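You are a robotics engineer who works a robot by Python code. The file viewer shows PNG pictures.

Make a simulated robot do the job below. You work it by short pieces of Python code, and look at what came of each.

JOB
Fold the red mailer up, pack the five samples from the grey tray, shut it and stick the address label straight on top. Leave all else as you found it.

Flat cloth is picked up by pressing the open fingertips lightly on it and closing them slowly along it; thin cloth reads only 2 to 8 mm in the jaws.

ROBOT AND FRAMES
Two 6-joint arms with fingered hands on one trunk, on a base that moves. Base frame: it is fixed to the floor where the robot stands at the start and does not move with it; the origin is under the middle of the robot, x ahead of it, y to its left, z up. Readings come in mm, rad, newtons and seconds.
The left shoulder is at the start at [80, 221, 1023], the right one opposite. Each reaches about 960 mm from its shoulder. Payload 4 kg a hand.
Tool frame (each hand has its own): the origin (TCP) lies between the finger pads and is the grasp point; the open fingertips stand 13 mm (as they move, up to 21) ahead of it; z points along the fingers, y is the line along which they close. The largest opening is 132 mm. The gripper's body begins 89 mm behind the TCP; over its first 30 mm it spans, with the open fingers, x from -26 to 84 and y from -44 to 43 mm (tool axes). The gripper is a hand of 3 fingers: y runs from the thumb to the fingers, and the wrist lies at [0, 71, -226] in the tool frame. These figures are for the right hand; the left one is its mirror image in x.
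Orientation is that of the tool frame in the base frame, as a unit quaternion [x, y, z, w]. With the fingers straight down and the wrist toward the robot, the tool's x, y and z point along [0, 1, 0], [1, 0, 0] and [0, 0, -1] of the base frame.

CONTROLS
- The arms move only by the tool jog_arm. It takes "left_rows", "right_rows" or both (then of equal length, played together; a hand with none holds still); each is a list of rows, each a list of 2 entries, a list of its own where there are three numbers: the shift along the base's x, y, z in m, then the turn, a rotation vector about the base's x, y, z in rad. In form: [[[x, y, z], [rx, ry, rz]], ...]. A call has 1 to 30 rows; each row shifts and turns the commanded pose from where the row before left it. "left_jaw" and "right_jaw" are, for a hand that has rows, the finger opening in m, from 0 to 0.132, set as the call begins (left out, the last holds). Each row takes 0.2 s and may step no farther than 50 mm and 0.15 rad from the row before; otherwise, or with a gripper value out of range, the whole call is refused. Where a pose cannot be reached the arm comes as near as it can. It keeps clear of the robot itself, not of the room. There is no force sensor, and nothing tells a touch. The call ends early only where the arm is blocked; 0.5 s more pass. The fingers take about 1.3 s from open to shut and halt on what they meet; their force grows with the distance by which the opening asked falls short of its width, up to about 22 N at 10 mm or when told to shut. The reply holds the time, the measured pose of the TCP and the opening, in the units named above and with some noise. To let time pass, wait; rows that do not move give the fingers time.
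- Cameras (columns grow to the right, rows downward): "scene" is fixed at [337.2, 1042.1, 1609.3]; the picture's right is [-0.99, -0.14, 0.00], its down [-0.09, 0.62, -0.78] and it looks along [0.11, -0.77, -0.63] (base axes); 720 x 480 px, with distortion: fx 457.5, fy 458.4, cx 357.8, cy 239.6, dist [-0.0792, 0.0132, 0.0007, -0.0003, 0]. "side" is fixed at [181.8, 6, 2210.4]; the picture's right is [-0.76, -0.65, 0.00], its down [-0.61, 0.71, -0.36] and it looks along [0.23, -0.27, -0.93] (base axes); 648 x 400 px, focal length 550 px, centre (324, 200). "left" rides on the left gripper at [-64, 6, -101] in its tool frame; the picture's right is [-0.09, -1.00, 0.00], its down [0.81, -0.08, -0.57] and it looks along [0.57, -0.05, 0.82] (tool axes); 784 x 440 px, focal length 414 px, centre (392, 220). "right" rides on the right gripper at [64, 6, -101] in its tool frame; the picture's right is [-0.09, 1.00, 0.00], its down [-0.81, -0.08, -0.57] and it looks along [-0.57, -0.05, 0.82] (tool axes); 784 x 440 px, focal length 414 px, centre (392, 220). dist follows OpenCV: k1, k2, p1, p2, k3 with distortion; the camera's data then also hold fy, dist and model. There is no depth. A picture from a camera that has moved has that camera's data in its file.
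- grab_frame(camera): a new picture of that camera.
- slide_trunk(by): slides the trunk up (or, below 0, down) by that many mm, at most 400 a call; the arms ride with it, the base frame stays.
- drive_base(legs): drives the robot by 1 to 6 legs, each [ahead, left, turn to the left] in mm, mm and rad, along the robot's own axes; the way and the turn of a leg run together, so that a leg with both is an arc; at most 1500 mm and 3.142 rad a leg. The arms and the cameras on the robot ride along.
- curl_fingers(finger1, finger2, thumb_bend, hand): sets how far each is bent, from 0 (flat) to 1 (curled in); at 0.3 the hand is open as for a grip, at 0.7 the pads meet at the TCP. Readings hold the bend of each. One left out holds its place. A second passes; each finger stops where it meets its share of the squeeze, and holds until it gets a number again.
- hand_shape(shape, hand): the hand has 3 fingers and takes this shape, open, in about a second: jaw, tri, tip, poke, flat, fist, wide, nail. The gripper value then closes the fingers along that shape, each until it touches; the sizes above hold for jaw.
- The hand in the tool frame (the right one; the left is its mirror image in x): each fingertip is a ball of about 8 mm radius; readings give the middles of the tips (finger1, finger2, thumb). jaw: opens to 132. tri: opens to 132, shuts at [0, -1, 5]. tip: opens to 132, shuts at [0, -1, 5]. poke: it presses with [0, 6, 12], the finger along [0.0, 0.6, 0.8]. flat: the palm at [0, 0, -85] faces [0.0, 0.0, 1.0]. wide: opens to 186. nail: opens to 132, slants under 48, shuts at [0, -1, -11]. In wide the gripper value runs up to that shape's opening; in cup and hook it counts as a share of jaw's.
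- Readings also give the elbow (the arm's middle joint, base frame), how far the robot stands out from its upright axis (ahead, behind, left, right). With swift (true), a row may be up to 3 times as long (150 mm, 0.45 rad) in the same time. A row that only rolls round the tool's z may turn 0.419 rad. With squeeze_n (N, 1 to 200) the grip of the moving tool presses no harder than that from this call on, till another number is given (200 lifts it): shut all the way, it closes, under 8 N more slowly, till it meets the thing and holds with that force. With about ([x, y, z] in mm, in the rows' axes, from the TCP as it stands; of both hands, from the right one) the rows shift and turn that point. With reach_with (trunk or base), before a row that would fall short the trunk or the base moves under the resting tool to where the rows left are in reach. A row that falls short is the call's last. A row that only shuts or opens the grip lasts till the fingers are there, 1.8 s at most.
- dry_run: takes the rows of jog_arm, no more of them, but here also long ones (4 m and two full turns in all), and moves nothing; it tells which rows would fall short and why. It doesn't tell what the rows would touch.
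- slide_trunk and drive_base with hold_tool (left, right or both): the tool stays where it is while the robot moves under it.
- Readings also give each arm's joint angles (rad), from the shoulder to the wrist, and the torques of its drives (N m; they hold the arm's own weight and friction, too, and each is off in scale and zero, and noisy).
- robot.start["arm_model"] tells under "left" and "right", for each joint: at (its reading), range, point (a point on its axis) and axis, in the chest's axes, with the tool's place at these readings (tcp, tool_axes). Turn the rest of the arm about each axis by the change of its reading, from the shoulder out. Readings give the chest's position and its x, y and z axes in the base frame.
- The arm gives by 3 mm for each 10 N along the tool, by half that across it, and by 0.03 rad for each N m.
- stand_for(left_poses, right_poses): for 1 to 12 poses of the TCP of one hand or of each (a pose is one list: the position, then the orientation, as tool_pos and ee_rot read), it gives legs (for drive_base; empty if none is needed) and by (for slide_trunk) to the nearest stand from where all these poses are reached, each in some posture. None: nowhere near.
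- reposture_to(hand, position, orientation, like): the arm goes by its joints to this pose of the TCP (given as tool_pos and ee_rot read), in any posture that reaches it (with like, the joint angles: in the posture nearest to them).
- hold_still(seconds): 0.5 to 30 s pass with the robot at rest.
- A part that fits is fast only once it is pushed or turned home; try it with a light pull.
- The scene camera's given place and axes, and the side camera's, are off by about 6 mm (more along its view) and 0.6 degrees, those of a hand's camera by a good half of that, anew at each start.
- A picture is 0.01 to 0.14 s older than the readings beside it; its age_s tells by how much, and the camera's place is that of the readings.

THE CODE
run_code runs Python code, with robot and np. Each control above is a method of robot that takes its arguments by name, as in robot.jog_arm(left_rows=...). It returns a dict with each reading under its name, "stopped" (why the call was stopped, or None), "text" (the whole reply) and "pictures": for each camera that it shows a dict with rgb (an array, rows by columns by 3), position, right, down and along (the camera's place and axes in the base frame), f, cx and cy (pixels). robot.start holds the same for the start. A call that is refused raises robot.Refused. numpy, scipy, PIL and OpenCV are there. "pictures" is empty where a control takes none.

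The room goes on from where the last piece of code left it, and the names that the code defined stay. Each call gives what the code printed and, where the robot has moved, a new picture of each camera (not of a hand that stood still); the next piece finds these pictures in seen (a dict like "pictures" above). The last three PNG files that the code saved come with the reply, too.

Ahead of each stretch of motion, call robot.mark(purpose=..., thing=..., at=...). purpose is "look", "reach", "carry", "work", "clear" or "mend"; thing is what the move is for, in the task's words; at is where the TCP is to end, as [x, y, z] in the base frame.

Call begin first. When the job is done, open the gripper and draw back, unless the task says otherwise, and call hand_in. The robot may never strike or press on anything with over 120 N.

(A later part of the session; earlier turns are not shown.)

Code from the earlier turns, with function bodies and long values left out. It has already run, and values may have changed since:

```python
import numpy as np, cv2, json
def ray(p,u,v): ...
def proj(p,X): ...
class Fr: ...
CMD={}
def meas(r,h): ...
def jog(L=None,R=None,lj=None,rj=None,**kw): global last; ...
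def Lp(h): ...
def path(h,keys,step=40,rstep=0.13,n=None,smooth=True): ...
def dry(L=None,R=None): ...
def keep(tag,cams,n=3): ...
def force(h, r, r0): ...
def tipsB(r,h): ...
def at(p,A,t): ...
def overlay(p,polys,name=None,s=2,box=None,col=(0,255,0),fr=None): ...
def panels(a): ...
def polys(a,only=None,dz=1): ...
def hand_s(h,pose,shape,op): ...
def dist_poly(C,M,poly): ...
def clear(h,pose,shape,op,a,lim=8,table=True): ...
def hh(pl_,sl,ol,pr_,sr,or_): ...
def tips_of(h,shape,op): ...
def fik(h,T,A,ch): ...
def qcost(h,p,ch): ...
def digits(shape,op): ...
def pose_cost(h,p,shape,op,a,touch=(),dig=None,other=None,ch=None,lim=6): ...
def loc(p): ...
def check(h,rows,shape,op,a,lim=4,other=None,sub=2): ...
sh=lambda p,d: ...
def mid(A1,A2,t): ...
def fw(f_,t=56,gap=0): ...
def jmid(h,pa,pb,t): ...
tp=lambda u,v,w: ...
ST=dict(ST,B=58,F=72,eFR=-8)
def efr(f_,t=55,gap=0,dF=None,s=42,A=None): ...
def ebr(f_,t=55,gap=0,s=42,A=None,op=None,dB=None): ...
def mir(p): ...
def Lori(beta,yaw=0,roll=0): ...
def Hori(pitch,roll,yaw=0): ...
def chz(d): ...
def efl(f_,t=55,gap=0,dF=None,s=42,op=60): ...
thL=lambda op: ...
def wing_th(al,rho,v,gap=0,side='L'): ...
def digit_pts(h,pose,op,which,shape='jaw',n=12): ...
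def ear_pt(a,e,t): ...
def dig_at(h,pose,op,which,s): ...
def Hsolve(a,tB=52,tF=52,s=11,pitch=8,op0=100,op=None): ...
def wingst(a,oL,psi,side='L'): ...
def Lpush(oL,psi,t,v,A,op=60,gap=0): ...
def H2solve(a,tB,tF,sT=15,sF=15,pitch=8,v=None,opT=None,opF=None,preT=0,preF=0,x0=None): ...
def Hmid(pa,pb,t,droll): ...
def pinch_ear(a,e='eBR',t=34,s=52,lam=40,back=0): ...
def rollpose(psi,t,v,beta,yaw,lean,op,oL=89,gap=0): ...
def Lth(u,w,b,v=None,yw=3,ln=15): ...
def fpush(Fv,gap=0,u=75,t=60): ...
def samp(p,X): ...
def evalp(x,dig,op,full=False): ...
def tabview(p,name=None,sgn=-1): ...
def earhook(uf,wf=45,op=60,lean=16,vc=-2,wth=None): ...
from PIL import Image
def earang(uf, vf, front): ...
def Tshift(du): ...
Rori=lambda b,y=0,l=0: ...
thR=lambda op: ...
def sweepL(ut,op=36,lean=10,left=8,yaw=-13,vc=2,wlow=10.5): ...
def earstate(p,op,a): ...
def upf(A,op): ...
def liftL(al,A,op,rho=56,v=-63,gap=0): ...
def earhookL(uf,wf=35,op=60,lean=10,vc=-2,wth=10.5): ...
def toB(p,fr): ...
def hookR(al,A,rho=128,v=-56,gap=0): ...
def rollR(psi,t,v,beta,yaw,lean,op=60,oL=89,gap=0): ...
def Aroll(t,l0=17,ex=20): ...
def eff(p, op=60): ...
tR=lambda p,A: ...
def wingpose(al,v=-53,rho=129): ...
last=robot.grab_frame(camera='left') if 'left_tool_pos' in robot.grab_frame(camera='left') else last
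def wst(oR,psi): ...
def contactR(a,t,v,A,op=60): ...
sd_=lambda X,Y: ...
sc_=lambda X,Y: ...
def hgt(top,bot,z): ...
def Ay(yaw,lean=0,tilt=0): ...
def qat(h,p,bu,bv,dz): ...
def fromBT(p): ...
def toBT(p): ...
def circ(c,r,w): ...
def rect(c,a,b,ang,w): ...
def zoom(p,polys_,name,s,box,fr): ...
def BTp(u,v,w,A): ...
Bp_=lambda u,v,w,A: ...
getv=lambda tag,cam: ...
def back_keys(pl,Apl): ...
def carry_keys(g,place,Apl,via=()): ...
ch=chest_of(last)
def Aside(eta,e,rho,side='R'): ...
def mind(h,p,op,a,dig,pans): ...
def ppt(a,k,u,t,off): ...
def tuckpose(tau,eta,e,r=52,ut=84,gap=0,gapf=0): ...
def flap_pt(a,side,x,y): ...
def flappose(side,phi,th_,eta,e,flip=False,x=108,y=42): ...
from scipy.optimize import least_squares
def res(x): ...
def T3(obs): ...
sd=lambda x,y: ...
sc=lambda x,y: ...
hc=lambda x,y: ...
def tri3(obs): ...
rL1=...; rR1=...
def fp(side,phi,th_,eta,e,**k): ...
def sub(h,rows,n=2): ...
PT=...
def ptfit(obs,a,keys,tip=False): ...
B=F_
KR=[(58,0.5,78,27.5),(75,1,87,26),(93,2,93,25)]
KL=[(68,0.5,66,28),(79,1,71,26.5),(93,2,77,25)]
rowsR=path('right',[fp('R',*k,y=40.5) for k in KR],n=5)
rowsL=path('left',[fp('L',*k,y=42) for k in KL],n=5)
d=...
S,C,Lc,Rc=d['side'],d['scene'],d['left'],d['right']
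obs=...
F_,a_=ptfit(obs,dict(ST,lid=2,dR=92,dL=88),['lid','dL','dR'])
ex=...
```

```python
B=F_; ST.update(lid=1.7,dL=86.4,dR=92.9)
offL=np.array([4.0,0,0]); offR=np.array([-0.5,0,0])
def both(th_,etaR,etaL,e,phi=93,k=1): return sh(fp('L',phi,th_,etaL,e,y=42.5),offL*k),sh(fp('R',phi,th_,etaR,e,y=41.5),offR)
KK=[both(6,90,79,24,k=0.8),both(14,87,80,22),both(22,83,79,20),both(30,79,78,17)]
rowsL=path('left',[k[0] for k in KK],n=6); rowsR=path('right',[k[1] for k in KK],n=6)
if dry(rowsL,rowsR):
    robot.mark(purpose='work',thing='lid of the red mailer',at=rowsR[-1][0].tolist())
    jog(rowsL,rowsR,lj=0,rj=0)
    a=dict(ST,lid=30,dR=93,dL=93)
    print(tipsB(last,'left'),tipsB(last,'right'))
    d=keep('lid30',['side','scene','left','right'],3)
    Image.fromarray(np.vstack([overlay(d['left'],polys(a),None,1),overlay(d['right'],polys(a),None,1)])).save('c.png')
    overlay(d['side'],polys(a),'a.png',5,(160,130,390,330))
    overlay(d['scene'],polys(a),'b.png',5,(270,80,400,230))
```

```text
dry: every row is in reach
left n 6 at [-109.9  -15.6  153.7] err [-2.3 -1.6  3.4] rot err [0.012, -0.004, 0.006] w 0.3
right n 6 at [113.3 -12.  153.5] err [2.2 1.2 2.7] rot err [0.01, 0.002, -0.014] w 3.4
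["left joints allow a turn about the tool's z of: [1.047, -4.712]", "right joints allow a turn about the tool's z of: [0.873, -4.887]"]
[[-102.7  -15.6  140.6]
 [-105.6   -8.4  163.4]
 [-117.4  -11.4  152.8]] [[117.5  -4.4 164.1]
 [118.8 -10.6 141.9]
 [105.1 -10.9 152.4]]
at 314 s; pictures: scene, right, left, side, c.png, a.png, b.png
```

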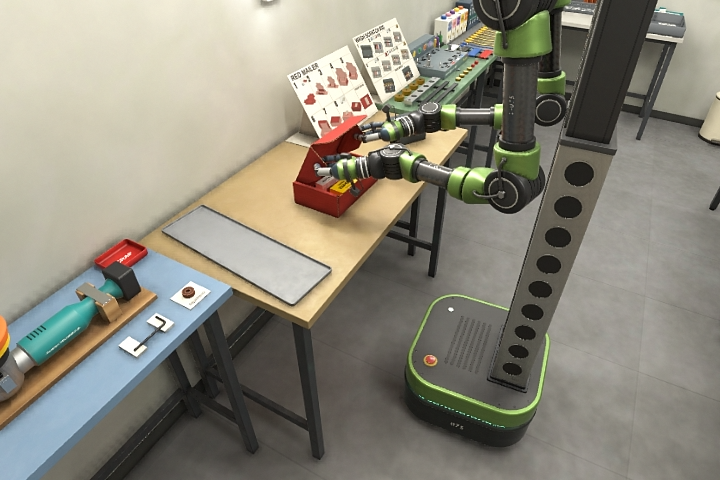

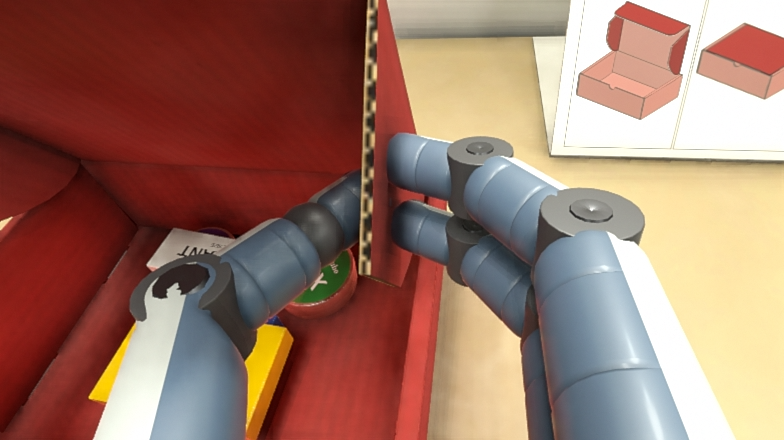

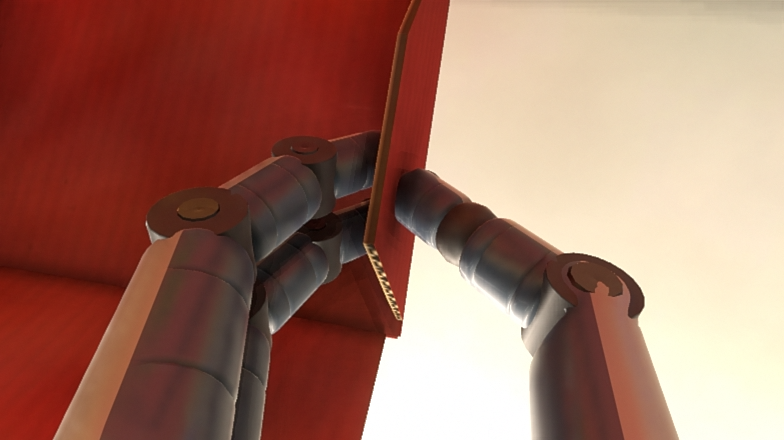

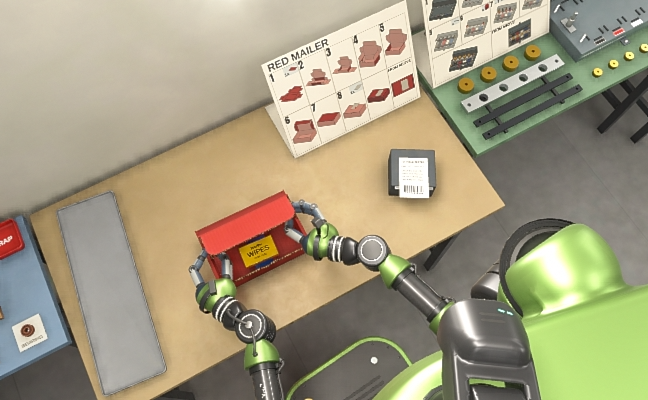

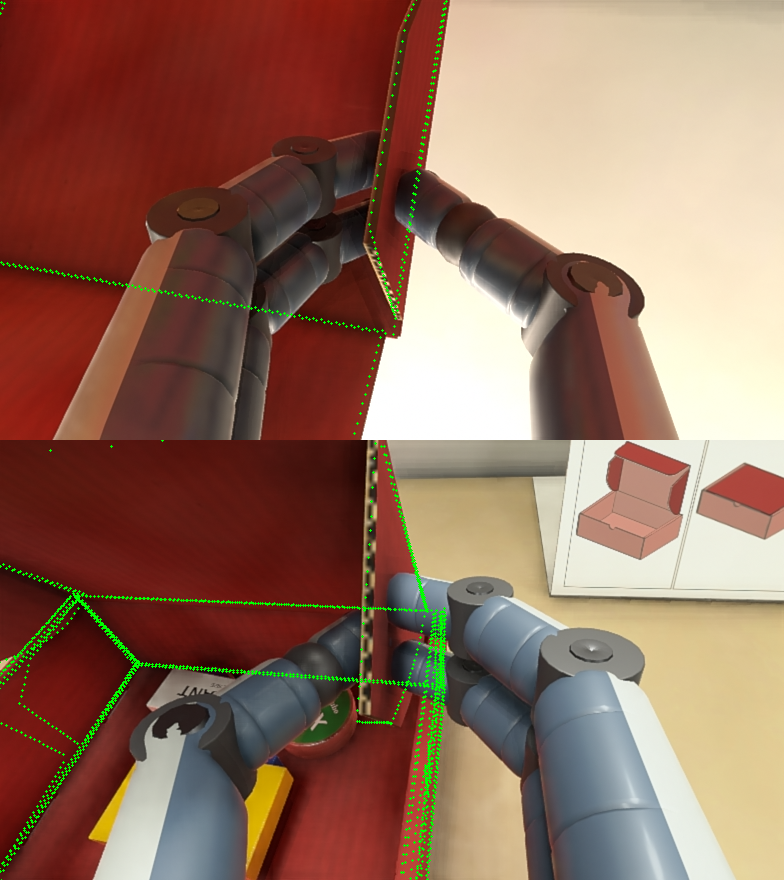

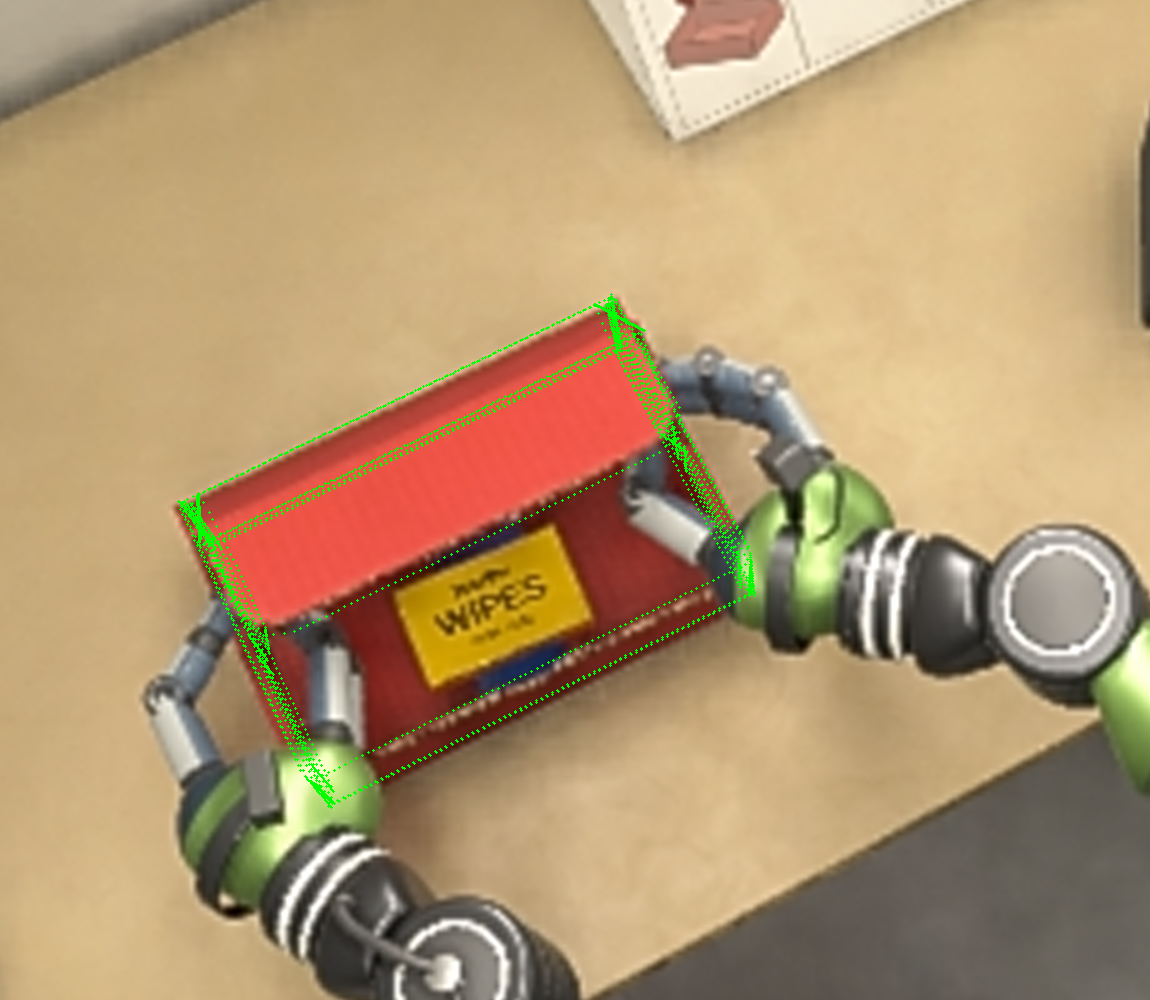

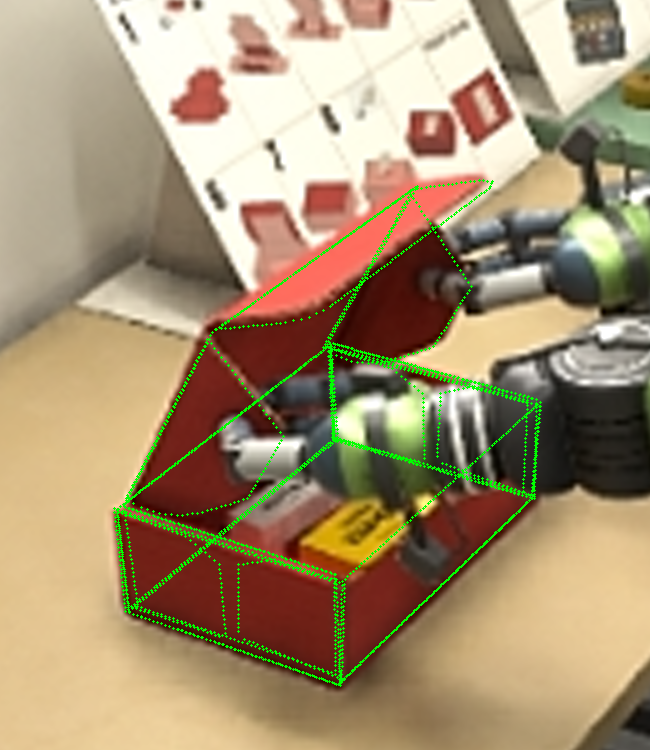

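```python
S,C,Lc,Rc=d['side'],d['scene'],d['left'],d['right']
obs=[(S,'BLt',sd(178,505)),(S,'BRt',sd(616,297)),
(C,'FLb',sc(342,685)),(C,'BLb',sc(124,611)),(C,'lidL',sc(206,326)),(C,'lidR',sc(412,187)),(C,'BLt',sc(114,511)),(C,'dRt',sc(467,283)),(C,'dRb',sc(442,338)),
(Lc,'lidL',(399,336)),(Lc,'dLt',(369,246)),(Lc,'dLb',(403,33)),(Rc,'dRt',(364,273)),(Rc,'dRb',(401,287)),(Rc,'BLi',(138,227))]
F_,a_=ptfit(obs,dict(ST,lid=29,dR=90,dL=92),['lid','dL','dR'])
for h,s in (('left','L'),('right','R')):
    T,A=meas(last,h); X=F_.L(T+A[:,2]*4); M=panels(a_)['d'+s][0]; print(h,X.round(1),(np.linalg.inv(M)@np.r_[X,1]).round(1))
    T,A=CMD[h]; X=F_.L(T+A[:,2]*4); print('  cmd',X.round(1),(np.linalg.inv(M)@np.r_[X,1]).round(1))
g=lambda im,gam=0.6:(255*(im/255.)**gam).astype(np.uint8)
Image.fromarray(cv2.resize(g(Rc['rgb'][100:340,300:520]),None,fx=4,fy=4,interpolation=cv2.INTER_CUBIC)).save('a.png')
Image.fromarray(cv2.resize(g(Rc['rgb'][100:300,0:200]),None,fx=4,fy=4,interpolation=cv2.INTER_CUBIC)).save('b.png')
```

```text
[-1.1 -2.9 -0.3] {'lid': 27.7, 'dL': 94.8, 'dR': 90.1}
[('scFLb', [-0.3, 1.1]), ('scBLb', [0.4, 0.9]), ('sclidR', [0.1, -1.4]), ('scdRt', [1.3, -1.0]), ('ledLt', [-0.0, -0.9])]
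left [-108.    -9.5  152.6] [108.9  44.7   1.2   1. ]
  cmd [-105.7   -7.8  149.1] [105.1  45.1   3.6   1. ]
right [113.7  -4.7 152.4] [-106.6   40.3   -0.8    1. ]
  cmd [111.4  -5.9 149.6] [-104.6   42.7    1.5    1. ]
at 314 s; pictures: a.png, b.png
```

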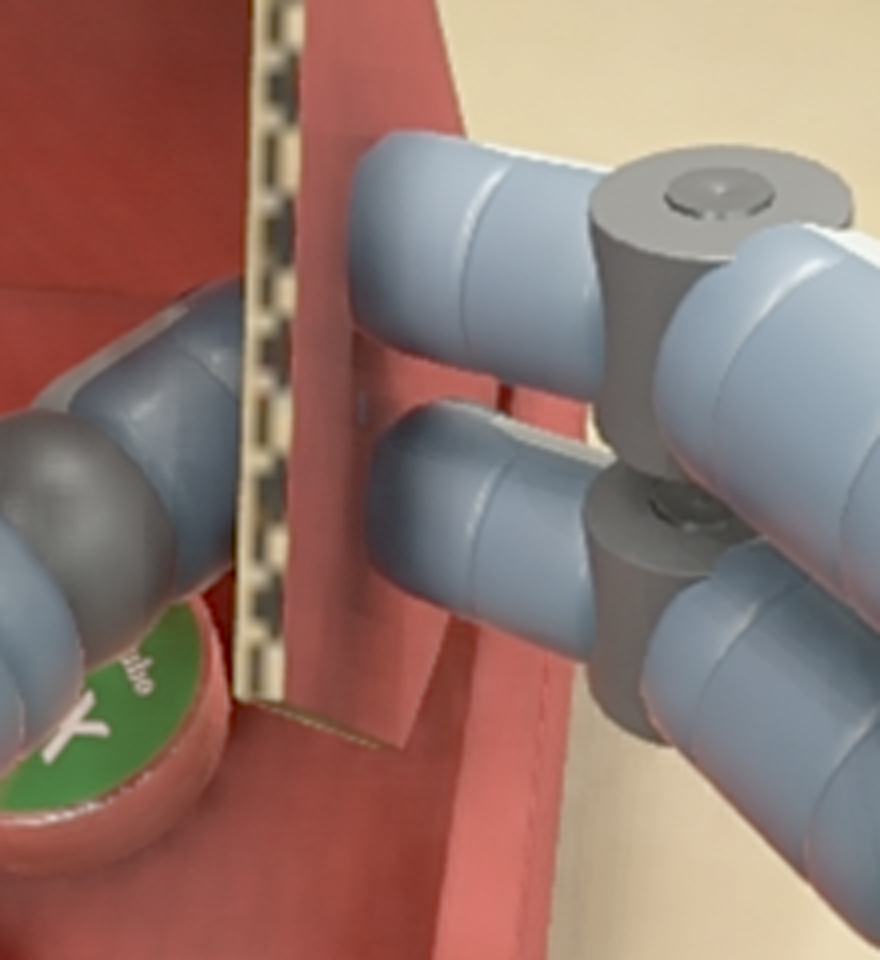

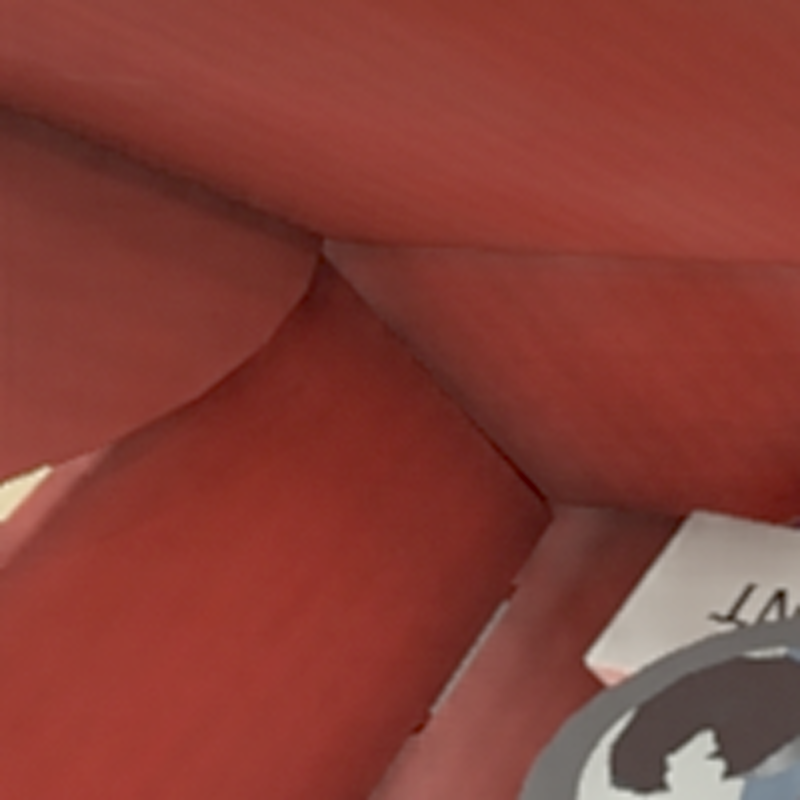

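```python
B=Fr(B.W([-0.5,-2,0]),B.ang+np.radians(-0.2)); ST.update(lid=28,dL=94,dR=90)
offL=np.array([3.0,0,0]); offR=np.array([-1.5,0,0])
KK=[both(38,78,75,14),both(46,77,73,11),both(54,76,72,8)]
for k,th_ in zip(KK,(36,44,52)):
    a=dict(ST,lid=th_,dR=92,dL=92,tuck=43); print(ex(clear('right',k[1],'jaw',2,a,14)),ex(clear('left',k[0],'jaw',2,a,14)),qcost('right',k[1],ch)[1].round())
rowsL=path('left',[k[0] for k in KK],n=5); rowsR=path('right',[k[1] for k in KK],n=5)
if dry(rowsL,rowsR):
    robot.mark(purpose='work',thing='lid of the red mailer',at=rowsR[-1][0].tolist())
    jog(rowsL,rowsR,lj=0,rj=0)
    a=dict(ST,lid=52,dR=92,dL=92)
    print(tipsB(last,'left'),tipsB(last,'right'))
    d=keep('lid52',['side','scene','left','right'],3)
    Image.fromarray(np.vstack([overlay(d['left'],polys(a),None,1),overlay(d['right'],polys(a),None,1)])).save('c.png')
    overlay(d['side'],polys(a),'a.png',5,(160,130,390,330))
    overlay(d['scene'],polys(a),'b.png',5,(270,80,400,230))
```

```text
{} {} [-11. -20.  99.  88. -35.   4.]
{} {} [-11. -20.  94.  97. -37.  -8.]
{'f2d/eFR-': 13, 'f2T/eFR+': 13, 'f2d/oR-': 11, 'f2T/oR+': 11, 'f2d/sR-': 10, 'f2T/sR-': 9, 'f2d/iR+': 12, 'f2T/iR+': 10} {'f1m/F+': 14} [-10. -19.  88. 106. -40. -20.]
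dry: every row is in reach
left n 5 at [-110.2  -37.9  110.8] err [-1.2 -1.9  4.1] rot err [0.013, -0.0, 0.008] w 0.8
right n 5 at [113.  -36.5 110.9] err [ 2.7 -1.   3.4] rot err [0.007, 0.002, -0.01] w 4.0
["left joints allow a turn about the tool's z of: [0.698, -4.887]", "right joints allow a turn about the tool's z of: [0.873, -4.712]"]
[[-102.5  -36.7   98. ]
 [-103.1  -33.8  122.5]
 [-117.4  -32.5  110.7]] [[117.2 -30.4 122.4]
 [118.1 -33.1  99.5]
 [104.7 -35.7 110.2]]
at 316 s; pictures: scene, right, left, side, c.png, a.png, b.png
```

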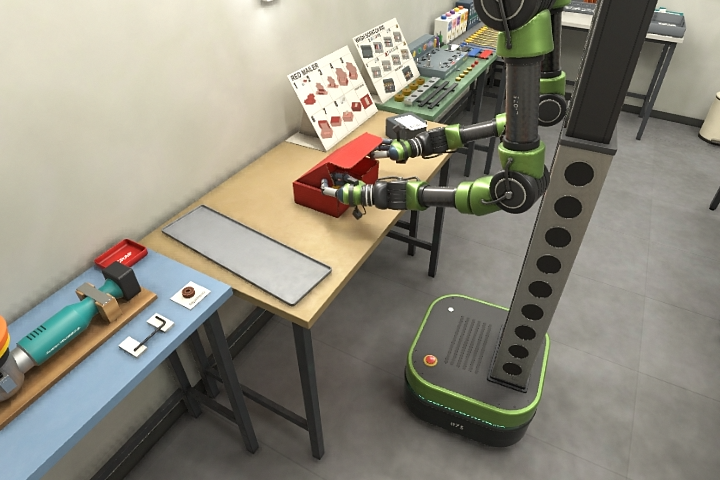

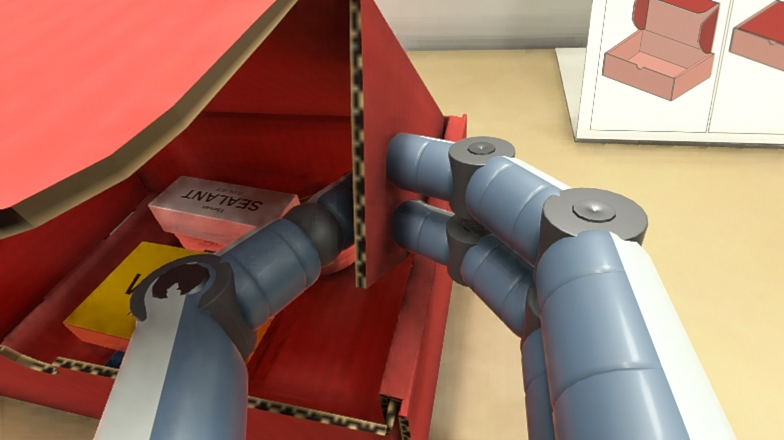

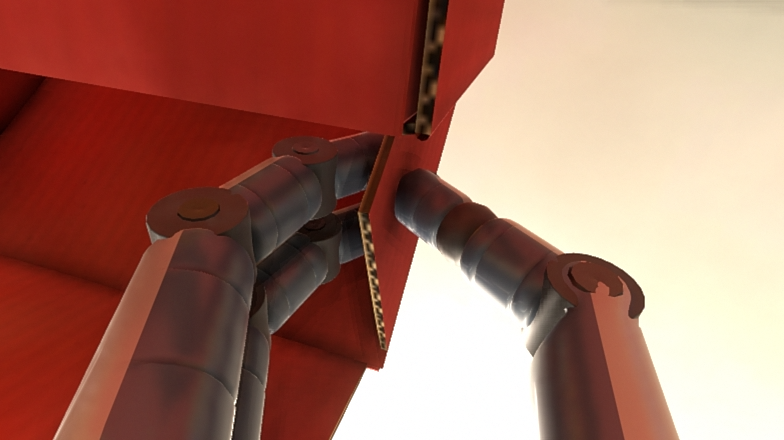

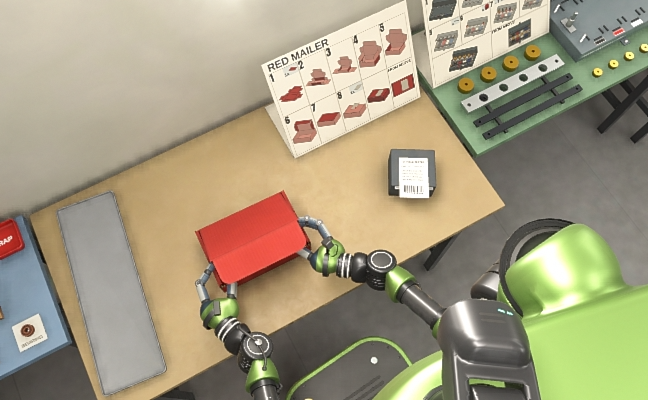

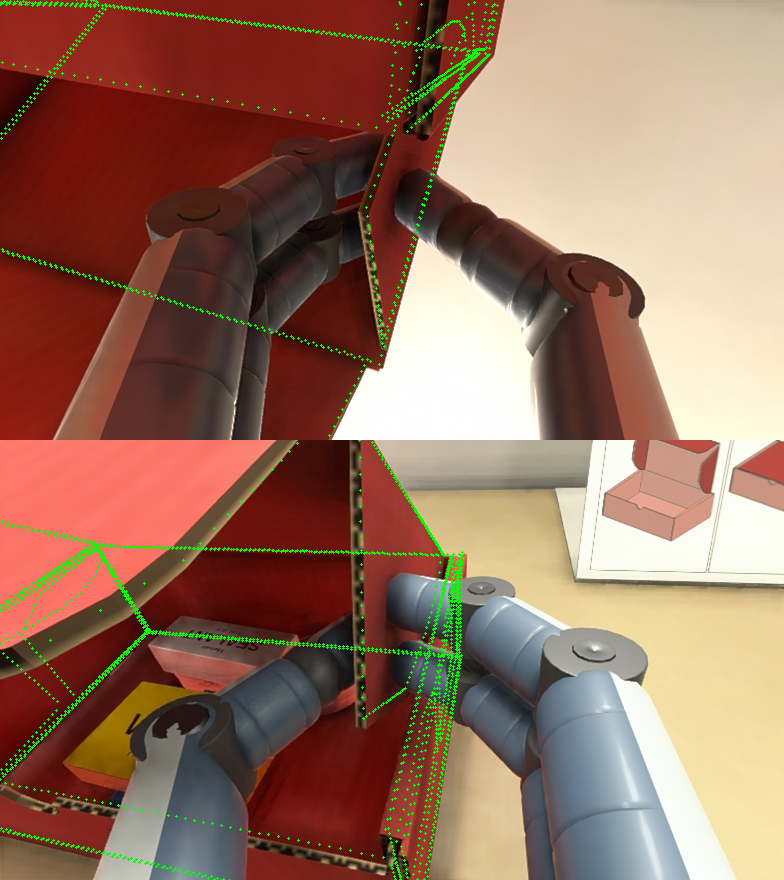

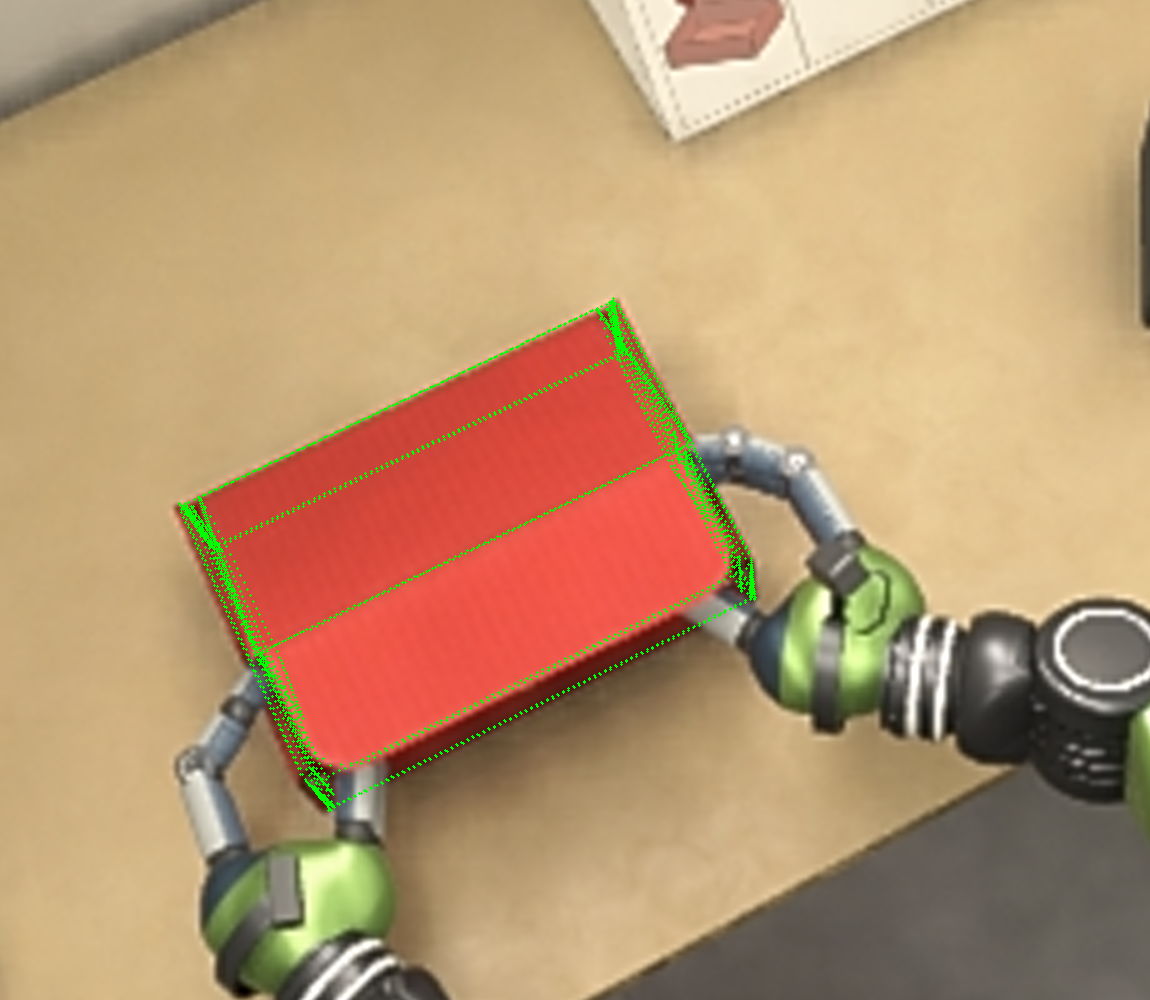

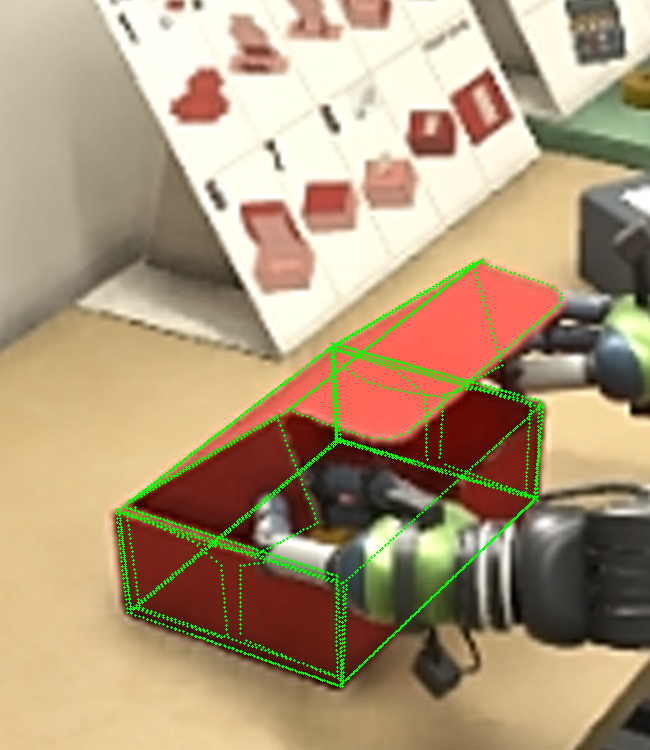

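```python
S,C,Lc,Rc=d['side'],d['scene'],d['left'],d['right']
obs=[(S,'BLt',sd(176,506)),(S,'BRt',sd(616,297)),(S,'FRb',sd(755,598)),(S,'FLb',sd(328,810)),
(C,'FLb',sc(342,686)),(C,'BLb',sc(125,612)),(C,'lidL',sc(284,411)),(C,'lidR',sc(482,262)),(C,'BLt',sc(114,511)),(C,'FRt',sc(545,403)),
(Lc,'lidL',(381,369)),(Lc,'dLt',(364,211)),(Lc,'BLb',(493,56)),(Rc,'dRt',(361,287)),(Rc,'BRt',(465,117)),(Rc,'BLi',(152,191))]
F_,a_=ptfit(obs,dict(ST,lid=52,dR=91,dL=92),['lid','dL','dR'])
def onw(p,px,w,fr):
    o,dv=ray(p,*px); o=fr.L(o); dv=dv@fr.R; return o+dv*(w-o[2])/dv[2]
for px in ((60,362),(120,373),(250,403),(384,429),(404,418)): print(px,onw(Rc,px,76,F_).round(1),onw(Rc,px,74,F_).round(1))
Image.fromarray(cv2.resize(g(Rc['rgb'][300:440,0:480]),None,fx=3,fy=3,interpolation=cv2.INTER_CUBIC)).save('a.png')
Image.fromarray(cv2.resize(g(Lc['rgb'][0:200,200:520]),None,fx=3,fy=3,interpolation=cv2.INTER_CUBIC)).save('b.png')
```

```text
[ 0.  -1.3 -0.5] {'lid': 51.9, 'dL': 93.6, 'dR': 92.2}
[('siFRb', [0.7, 0.9]), ('scFLb', [-0.4, 0.8]), ('leBLb', [6.9, -39.7])]
(60, 362) [ 12.7 -84.6  76. ] [ 10.5 -83.9  74. ]
(120, 373) [ 35.7 -84.1  76. ] [ 33.9 -83.4  74. ]
(250, 403) [ 81.  -84.7  76. ] [ 79.9 -84.1  74. ]
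(384, 429) [119.9 -84.1  76. ] [119.5 -83.5  74. ]
(404, 418) [124.5 -80.4  76. ] [124.1 -79.7  74. ]
at 316 s; pictures: a.png, b.png
```

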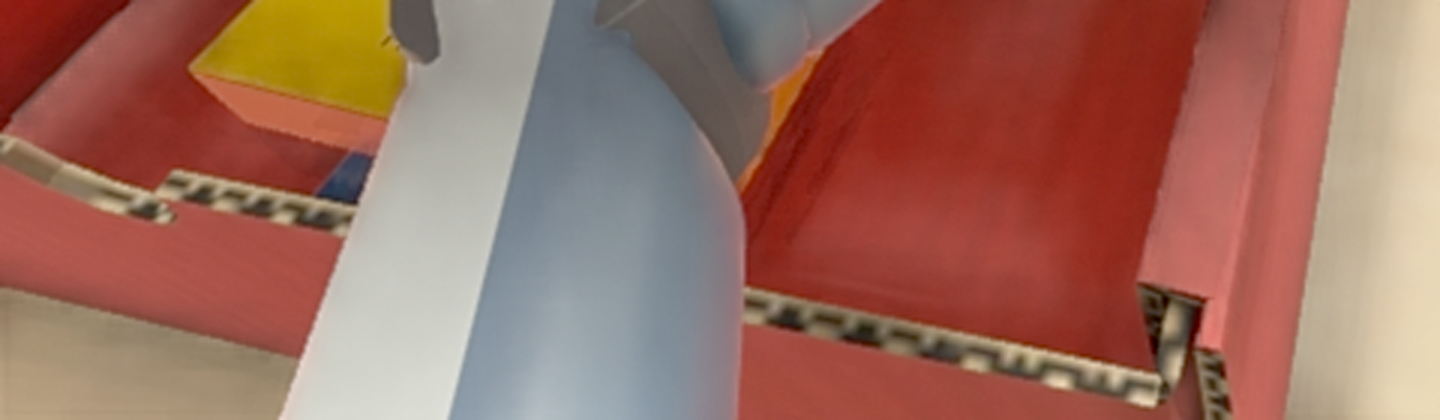

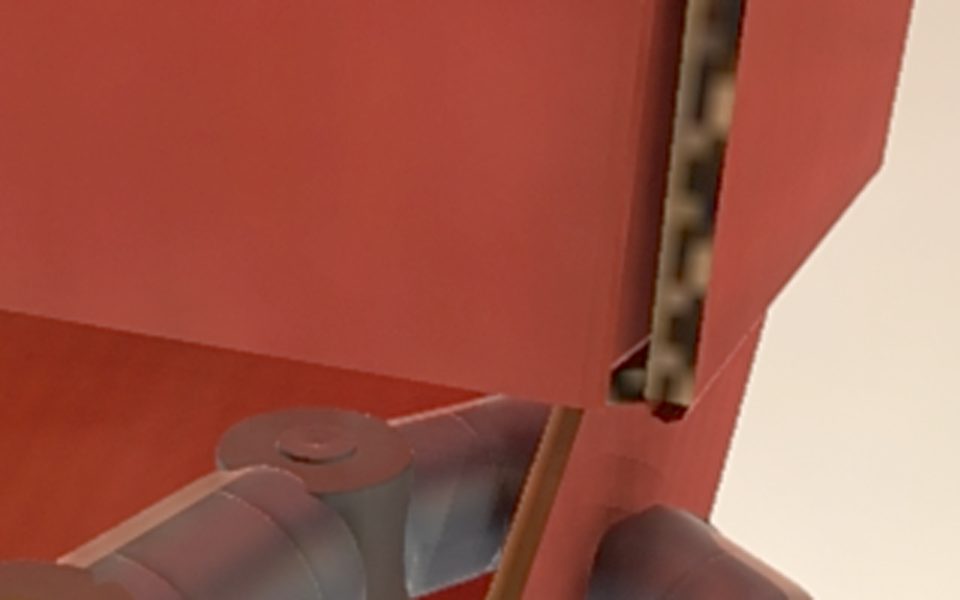

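```python
B=F_; ST.update(lid=52,dL=92,dR=92)
TIPS={'f1':0,'f2':1,'th':2}
def contact(h,a,panel,u,t,A,op,dig,gap=0):
    n=-panels(a)[panel][0][:3,2]; tp=tips_of(h,'jaw',op)[TIPS[dig]]
    p=at(ppt(a,panel,u,t,-9.1),A,tp)
    for _ in range(2): p=sh(p,n*(gap-mind(h,p,op,a,dig,[panel])))
    return p
def others(h,p,op,a,dig,pans):
    C,Rr,N=hand_s(h,p,'jaw',op); ii=[i for i,k in enumerate(N) if k[:2]!=dig]; Pn=panels(a)
    D=np.min([dist_poly(C[ii],*Pn[k])[0]-Rr[ii] for k in pans],axis=0)-1.1; return D.min(),N[ii[D.argmin()]]
stages=[(47,42),(52,75),(57,103),(68,101)]
AL=Ay(-10,22)
res_=[]
for op in (0,25):
  for dig in ('f2','th'):
    for eta in (50,60,70,80,90,100):
      for e in (10,20,30,40):
        for rho in (30,60,90,120,150):
            A=Aside(eta,e,rho); worst=99; qc=0; fw=99; hmin=99; qq=None
            for th_,tau in stages[2:]+stages[:2]:
                a=dict(ST,lid=th_,tuck=tau); p=contact('right',a,'tuck',5,46,A,op,dig)
                worst=min(worst,others('right',p,op,a,dig,['tuck','lid'])[0])
                if worst<2: break
                C,Rr,N=hand_s('right',p,'jaw',op); fw=min(fw,(dist_poly(C,*panels(a)['F'])[0]-Rr).min()-1.1)
                c_,q=qcost('right',p,ch); qc=max(qc,c_); qq=q if qq is None else qq
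            if worst>=2 and fw>2 and qc<1: res_.append((op,dig,eta,e,rho,round(worst),round(fw),qq.round().astype(int).tolist()))
print(len(res_))
for r in res_: print(r)
```

```text
13
(25, 'f2', 50, 10, 150, 6, 7, [-28, -18, 101, 33, -45, -6])
(25, 'f2', 50, 20, 150, 9, 7, [-28, -17, 106, 26, -59, 5])
(25, 'f2', 50, 30, 150, 9, 7, [-28, -13, 108, 22, -74, 12])
(25, 'f2', 50, 40, 150, 9, 7, [-29, -9, 109, 20, -88, 18])
(25, 'f2', 60, 10, 150, 3, 7, [-36, -18, 101, 16, -37, 20])
(25, 'f2', 60, 20, 150, 6, 7, [-35, -17, 106, 15, -53, 25])
(25, 'f2', 60, 30, 150, 7, 7, [-34, -13, 108, 15, -69, 28])
(25, 'f2', 60, 40, 150, 5, 7, [-33, -9, 109, 16, -83, 32])
(25, 'f2', 70, 20, 150, 2, 7, [-42, -15, 104, 2, -51, 46])
(25, 'f2', 70, 30, 150, 4, 7, [-40, -12, 107, 7, -66, 45])
(25, 'th', 100, 10, 120, 5, 7, [-55, -13, 96, -54, -37, 136])
(25, 'th', 100, 10, 150, 2, 6, [-56, -9, 98, -38, -59, 100])
(25, 'th', 100, 40, 30, 3, 7, [-58, -9, 92, -90, -56, -107])
at 316 s; pictures: none, as the robot has not moved
```

```python
res_=[]
for op in (0,12,25):
    for eta in (55,65,75,85):
      for e0,e1 in ((40,10),(40,18),(30,12),(45,25)):
        for rho in (90,105,120,135):
            out=[]; qc=0; fw=99
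            for (th_,tau),e in zip(stages,(e0,(e0+e1)/2,e1+2,e1)):
                A=Aside(eta,e,rho); a=dict(ST,lid=th_,tuck=tau); p=contact('right',a,'tuck',5,46,A,op,'f2')
                o=others('right',p,op,a,'f2',['tuck','lid']); out.append('%d%s'%(round(o[0]),o[1]))
                C,Rr,N=hand_s('right',p,'jaw',op); fw=min(fw,(dist_poly(C,*panels(a)['F'])[0]-Rr).min()-1.1)
                c_,q=qcost('right',p,ch); qc=max(qc,c_)
            if min(int(''.join(c for c in s[:3] if c in '-0123456789')[:3] or 0) for s in [x.split('f')[0].split('t')[0].split('p')[0].split('w')[0].split('c')[0] for x in out])>=2 and fw>2 and qc<1: print(op,eta,(e0,e1),rho,out,round(fw),q.round().astype(int).tolist())
```

```text
0 55 (40, 10) 105 ['6thT', '11thT', '8f1T', '5f1T'] 7 [-23, -18, 91, 82, -44, -11]
0 55 (40, 10) 120 ['2thT', '9thT', '10f1T', '8f1T'] 7 [-25, -18, 94, 65, -41, -8]
0 55 (40, 18) 105 ['6thT', '11thT', '5f1T', '2f1T'] 7 [-23, -17, 96, 68, -47, 7]
0 55 (40, 18) 120 ['2thT', '9thT', '8f1T', '6f1T'] 7 [-25, -17, 99, 53, -48, 9]
0 55 (30, 12) 105 ['6thT', '11thT', '7f1T', '4f1T'] 7 [-23, -18, 93, 78, -45, -6]
0 55 (30, 12) 120 ['2thT', '9thT', '10f1T', '7f1T'] 7 [-25, -18, 95, 62, -43, -4]
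0 55 (45, 25) 120 ['2thT', '8thT', '6f1T', '3f1T'] 7 [-25, -16, 102, 46, -55, 20]
0 65 (40, 10) 105 ['6thT', '9thT', '6f1T', '4f1T'] 7 [-32, -19, 92, 85, -26, -8]
0 65 (40, 10) 120 ['2thT', '7thT', '8f1T', '6f1T'] 7 [-34, -19, 94, 56, -25, 9]
0 65 (40, 18) 120 ['2thT', '7thT', '6f1T', '3f1T'] 7 [-34, -18, 99, 42, -34, 27]
0 65 (30, 12) 105 ['6thT', '10thT', '6f1T', '3f1T'] 7 [-32, -19, 93, 78, -26, 0]
0 65 (30, 12) 120 ['2thT', '7thT', '8f1T', '5f1T'] 7 [-34, -19, 96, 51, -27, 14]
12 55 (40, 10) 105 ['3thT', '13thT', '8f1T', '5f1T'] 7 [-24, -18, 91, 82, -43, -11]
12 55 (40, 18) 105 ['3thT', '13f1T', '5f1T', '2f1T'] 7 [-24, -18, 96, 68, -46, 7]
12 55 (30, 12) 105 ['3thT', '14thT', '7f1T', '4f1T'] 7 [-24, -18, 92, 79, -43, -6]
12 65 (40, 10) 105 ['3thT', '11thT', '6f1T', '4f1T'] 7 [-34, -18, 91, 85, -24, -8]
12 65 (30, 12) 105 ['4thT', '11thT', '6f1T', '3f1T'] 7 [-34, -18, 93, 79, -25, 0]
25 55 (40, 10) 135 ['3thT', '8thT', '12f1T', '11f1T'] 7 [-30, -18, 94, 47, -36, -3]
25 55 (40, 18) 135 ['3thT', '9thT', '10f1T', '9f1T'] 7 [-30, -18, 99, 37, -46, 11]
25 55 (30, 12) 135 ['2thT', '7thT', '12f1T', '10f1T'] 7 [-30, -18, 96, 44, -39, 1]
25 55 (45, 25) 135 ['4thT', '11thT', '9f1T', '7f1T'] 7 [-30, -16, 102, 32, -56, 19]
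at 316 s; pictures: none, as the robot has not moved
```

```python
OPC=8
def Rtuck(th_,tau,e,u=8,t=47,gap=0,eta=58,rho=108): return contact('right',dict(ST,lid=th_,tuck=tau),'tuck',u,t,Aside(eta,e,rho),OPC,'f2',gap)
def Llid(th_,u=-15,x=118,gap=0,A=None):
    A=Ay(-10,22) if A is None else A; a=dict(ST,lid=th_); n=-panels(a)['lid'][0][:3,2]
    tp=tips_of('left','jaw',OPC); k=int(np.argmin([(A@t)@n for t in tp])); return contact('left',a,'lid',u,x,A,OPC,['f1','f2','th'][k],gap)
for AL in (Ay(-10,22),Ay(-30,22),Ay(-30,15),Ay(-45,20),Ay(-20,12,15),Ay(-20,12,-15)):
    print('--',np.round(AL[:,2],2))
    for (th_,tau),e in zip([(45,42),(52,75),(57,103),(68,101),(90,90)],(36,25,16,14,14)):
        a=dict(ST,lid=th_,tuck=tau); l=Llid(th_,A=AL); r=Rtuck(min(th_,68),tau if th_<80 else 101,e)
        print(th_,l[0].round(),qcost('left',l,ch)[1].round().astype(int),hh(l,'jaw',OPC,r,'jaw',OPC),clear('left',l,'jaw',OPC,a,7))
```

```text
-- [ 0.07  0.37 -0.93]
45 [-25.  16. 176.] [-29  11  99 -44 -97 -80] (4, 'wrist', 'cam') {'f1m/lid-': 7, 'f1d/lid-': 2, 'f1T/lid-': 1}
52 [-25.   5. 166.] [-30  10  99 -44 -96 -79] (42, 'f1m', 'f1d') {'f1d/lid-': 3, 'f1T/lid-': 1}
57 [-25.  -2. 158.] [-30   9 100 -44 -96 -78] (40, 'f1m', 'f1T') {'f1d/lid-': 3, 'f1T/lid-': 1}
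68 [-25. -14. 139.] [-31   6  99 -44 -94 -76] (41, 'f1d', 'f1T') {'f1d/lid-': 4, 'f1T/lid-': 1}
90 [-25. -27.  96.] [-31   4  95 -44 -90 -70] (10, 'f1m', 'f1T') {'f1d/lid-': 5, 'f1T/lid-': 1, 'thT/lid-': 6}
-- [ 0.19  0.32 -0.93]
45 [-21.  19. 176.] [-26   8 103 -36 -83 -97] (-5, 'wrist', 'cam') {'f1m/lid-': 4, 'f1d/lid-': 1, 'f1T/lid-': 1}
52 [-21.   8. 166.] [-26   7 103 -36 -83 -96] (40, 'f1m', 'f1T') {'f1d/lid-': 2, 'f1T/lid-': 1}
57 [-21.   1. 158.] [-26   5 104 -36 -82 -95] (37, 'f1m', 'f1T') {'f1d/lid-': 3, 'f1T/lid-': 1}
68 [-21. -11. 139.] [-27   3 103 -37 -80 -93] (38, 'f1d', 'f1T') {'f1d/lid-': 4, 'f1T/lid-': 1}
90 [-21. -24.  96.] [-28   1  99 -38 -75 -89] (8, 'f1m', 'f1T') {'f1d/lid-': 5, 'f1T/lid-': 1, 'thT/lid-': 7}
-- [ 0.13  0.22 -0.97]
45 [-20.  19. 175.] [ -26   13   99  -37  -89 -101] (16, 'wrist', 'cam') {'f1m/lid-': 7, 'f1d/lid-': 2, 'f1T/lid-': 1}
52 [-20.   9. 165.] [ -27   11   99  -37  -88 -100] (44, 'f1m', 'f1T') {'f1d/lid-': 3, 'f1T/lid-': 1}
57 [-20.   2. 157.] [ -27   10  100  -37  -88 -100] (39, 'f1d', 'f1T') {'f1d/lid-': 3, 'f1T/lid-': 1}
68 [-20. -10. 138.] [-28   7  99 -37 -86 -98] (40, 'f1d', 'f1T') {'f1d/lid-': 4, 'f1T/lid-': 1}
90 [-20. -23.  95.] [-28   5  95 -38 -81 -93] (12, 'f1m', 'f1T') {'f1d/lid-': 6, 'f1T/lid-': 1, 'thT/lid-': 5}
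-- [ 0.24  0.24 -0.94]
45 [-17.  20. 176.] [ -23    8  103  -27  -77 -113] (6, 'wrist', 'cam') {'f1m/lid-': 4, 'f1d/lid-': 1, 'f1T/lid-': 1}
52 [-17.   9. 166.] [ -23    7  104  -27  -76 -112] (41, 'f1m', 'f1T') {'f1d/lid-': 2, 'f1T/lid-': 1}
57 [-17.   2. 158.] [ -24    5  104  -28  -75 -111] (36, 'f1d', 'f1T') {'f1d/lid-': 2, 'f1T/lid-': 1}
68 [-17. -10. 139.] [ -24    3  104  -28  -73 -110] (38, 'f1d', 'f1T') {'f1d/lid-': 4, 'f1T/lid-': 1}
90 [-17. -23.  96.] [ -25    0   99  -30  -67 -106] (10, 'f1m', 'f1T') {'f1d/lid-': 6, 'f1T/lid-': 1, 'thT/lid-': 6}
-- [ 0.31  0.1  -0.94]
45 [-23.  20. 171.] [-20  16  95 -24 -96 -99] (42, 'f1p', 'f1T') {'f1d/lid-': 3, 'f1T/lid-': 1}
52 [-23.   9. 161.] [-20  14  96 -24 -95 -99] (51, 'f1m', 'f1T') {'f1d/lid-': 4, 'f1T/lid-': 1}
57 [-23.   2. 153.] [-20  13  96 -24 -95 -98] (43, 'f1d', 'f1T') {'f1d/lid-': 5, 'f1T/lid-': 1}
68 [-23. -10. 134.] [-21  11  96 -24 -92 -97] (44, 'f1d', 'f1T') {'f1d/lid-': 5, 'f1T/lid-': 1, 'thT/lid-': 6}
90 [ -5. -43.  94.] [-24   6  96 -25 -89 -92] (0, 'f1m', 'f1d') {'f1T/lid-': 4, 'thd/lid-': 5, 'thT/lid-': 1}
-- [-0.17  0.28 -0.94]
45 [-21.  17. 177.] [-34  17  90 -57 -99 -89] (13, 'cam', 'f1m') {'f1m/lid-': 5, 'f1d/lid-': 2, 'f1T/lid-': 1}
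52 [-21.   7. 167.] [-35  15  90 -57 -99 -88] (40, 'cam', 'cam') {'f1d/lid-': 2, 'f1T/lid-': 1}
57 [-21.   0. 160.] [-35  14  91 -57 -98 -87] (39, 'f1m', 'f1T') {'f1d/lid-': 2, 'f1T/lid-': 1}
68 [-21. -12. 141.] [-36  12  90 -57 -98 -85] (40, 'f1d', 'f1T') {'f1d/lid-': 3, 'f1T/lid-': 1}
90 [-21. -25.  97.] [-37  10  85 -56 -95 -79] (12, 'f1m', 'f1d') {'f1d/lid-': 4, 'f1T/lid-': 1, 'f2T/lid-': 6}
at 316 s; pictures: none, as the robot has not moved
```

```python
AL=Ay(-20,12,10)
cl,cr=loc(CMD['left']),loc(CMD['right'])
kL=[Bp_(-116,-70,112,cl[1]),Bp_(-138,-104,122,Aside(68,14,-90,'L'))]
kR=[Bp_(116,-70,112,cr[1]),Bp_(112,-112,120,Aside(72,11,93))]
rowsL=[CMD['left']]+path('left',kL,n=4); rowsR=[CMD['right']]+path('right',kR,n=4)
for th_ in (52,42):
    a=dict(ST,lid=th_,tuck=43,dR=89,dL=89)
    check('left',rowsL,'jaw',26,a,6); check('right',rowsR,'jaw',26,a,6)
if dry(rowsL,rowsR):
    robot.mark(purpose='clear',thing='dust flaps of the red mailer',at=rowsR[-1][0].tolist())
    jog(rowsL,rowsR,lj=26,rj=26)
    a=dict(ST,lid=46,dR=89,dL=89)
    d=keep('rel52',['side','scene','left','right'],3)
    Image.fromarray(np.vstack([overlay(d['left'],polys(a),None,1),overlay(d['right'],polys(a),None,1)])).save('c.png')
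    overlay(d['side'],polys(a),'a.png',5,(160,130,390,330))
    overlay(d['scene'],polys(a),'b.png',5,(270,80,400,230))
```

```text
0 [-109.  -36.  107.] [ -15  -18   87 -111  -34   23]    {'thT/dL-': 6}
1 [-111.  -55.  109.] [ -15  -21   90 -112  -34   24]    {}
2 [-117.  -73.  113.] [ -14  -24   93 -113  -32   24]    {}
3 [-126.  -90.  117.] [  -9  -27   97 -113  -25   22]    {}
4 [-138. -104.  122.] [  -2  -30  102 -115  -16   20]    {}
0 [111. -33. 107.] [-10 -19  88 106 -40 -20]    {}
1 [114. -53. 110.] [-11 -22  90 107 -40 -21]    {}
2 [116. -73. 112.] [-11 -25  93 107 -39 -22]    {}
3 [116. -93. 116.] [-12 -28  97 103 -40 -18]    {}
4 [ 112. -112.  120.] [-13 -30 100  98 -39 -14]    {}
0 [-109.  -36.  107.] [ -15  -18   87 -111  -34   23]    {'thT/dL-': 6}
1 [-111.  -55.  109.] [ -15  -21   90 -112  -34   24]    {}
2 [-117.  -73.  113.] [ -14  -24   93 -113  -32   24]    {}
3 [-126.  -90.  117.] [  -9  -27   97 -113  -25   22]    {}
4 [-138. -104.  122.] [  -2  -30  102 -115  -16   20]    {}
0 [111. -33. 107.] [-10 -19  88 106 -40 -20]    {}
1 [114. -53. 110.] [-11 -22  90 107 -40 -21]    {}
2 [116. -73. 112.] [-11 -25  93 107 -39 -22]    {}
3 [116. -93. 116.] [-12 -28  97 103 -40 -18]    {}
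4 [ 112. -112.  120.] [-13 -30 100  98 -39 -14]    {}
dry: every row is in reach
left n 5 at [-138.8 -106.4  122.6] err [-0.8 -2.4  0.6] rot err [0.002, 0.001, -0.002] w 27.4
right n 5 at [ 112.7 -111.8  122.5] err [0.7 0.2 2.5] rot err [-0.0, 0.005, -0.005] w 25.7
["left joints allow a turn about the tool's z of: [0.0, 0.0]", "right joints allow a turn about the tool's z of: [0.873, -4.712]"]
at 319 s; pictures: scene, right, left, side, c.png, a.png, b.png
```

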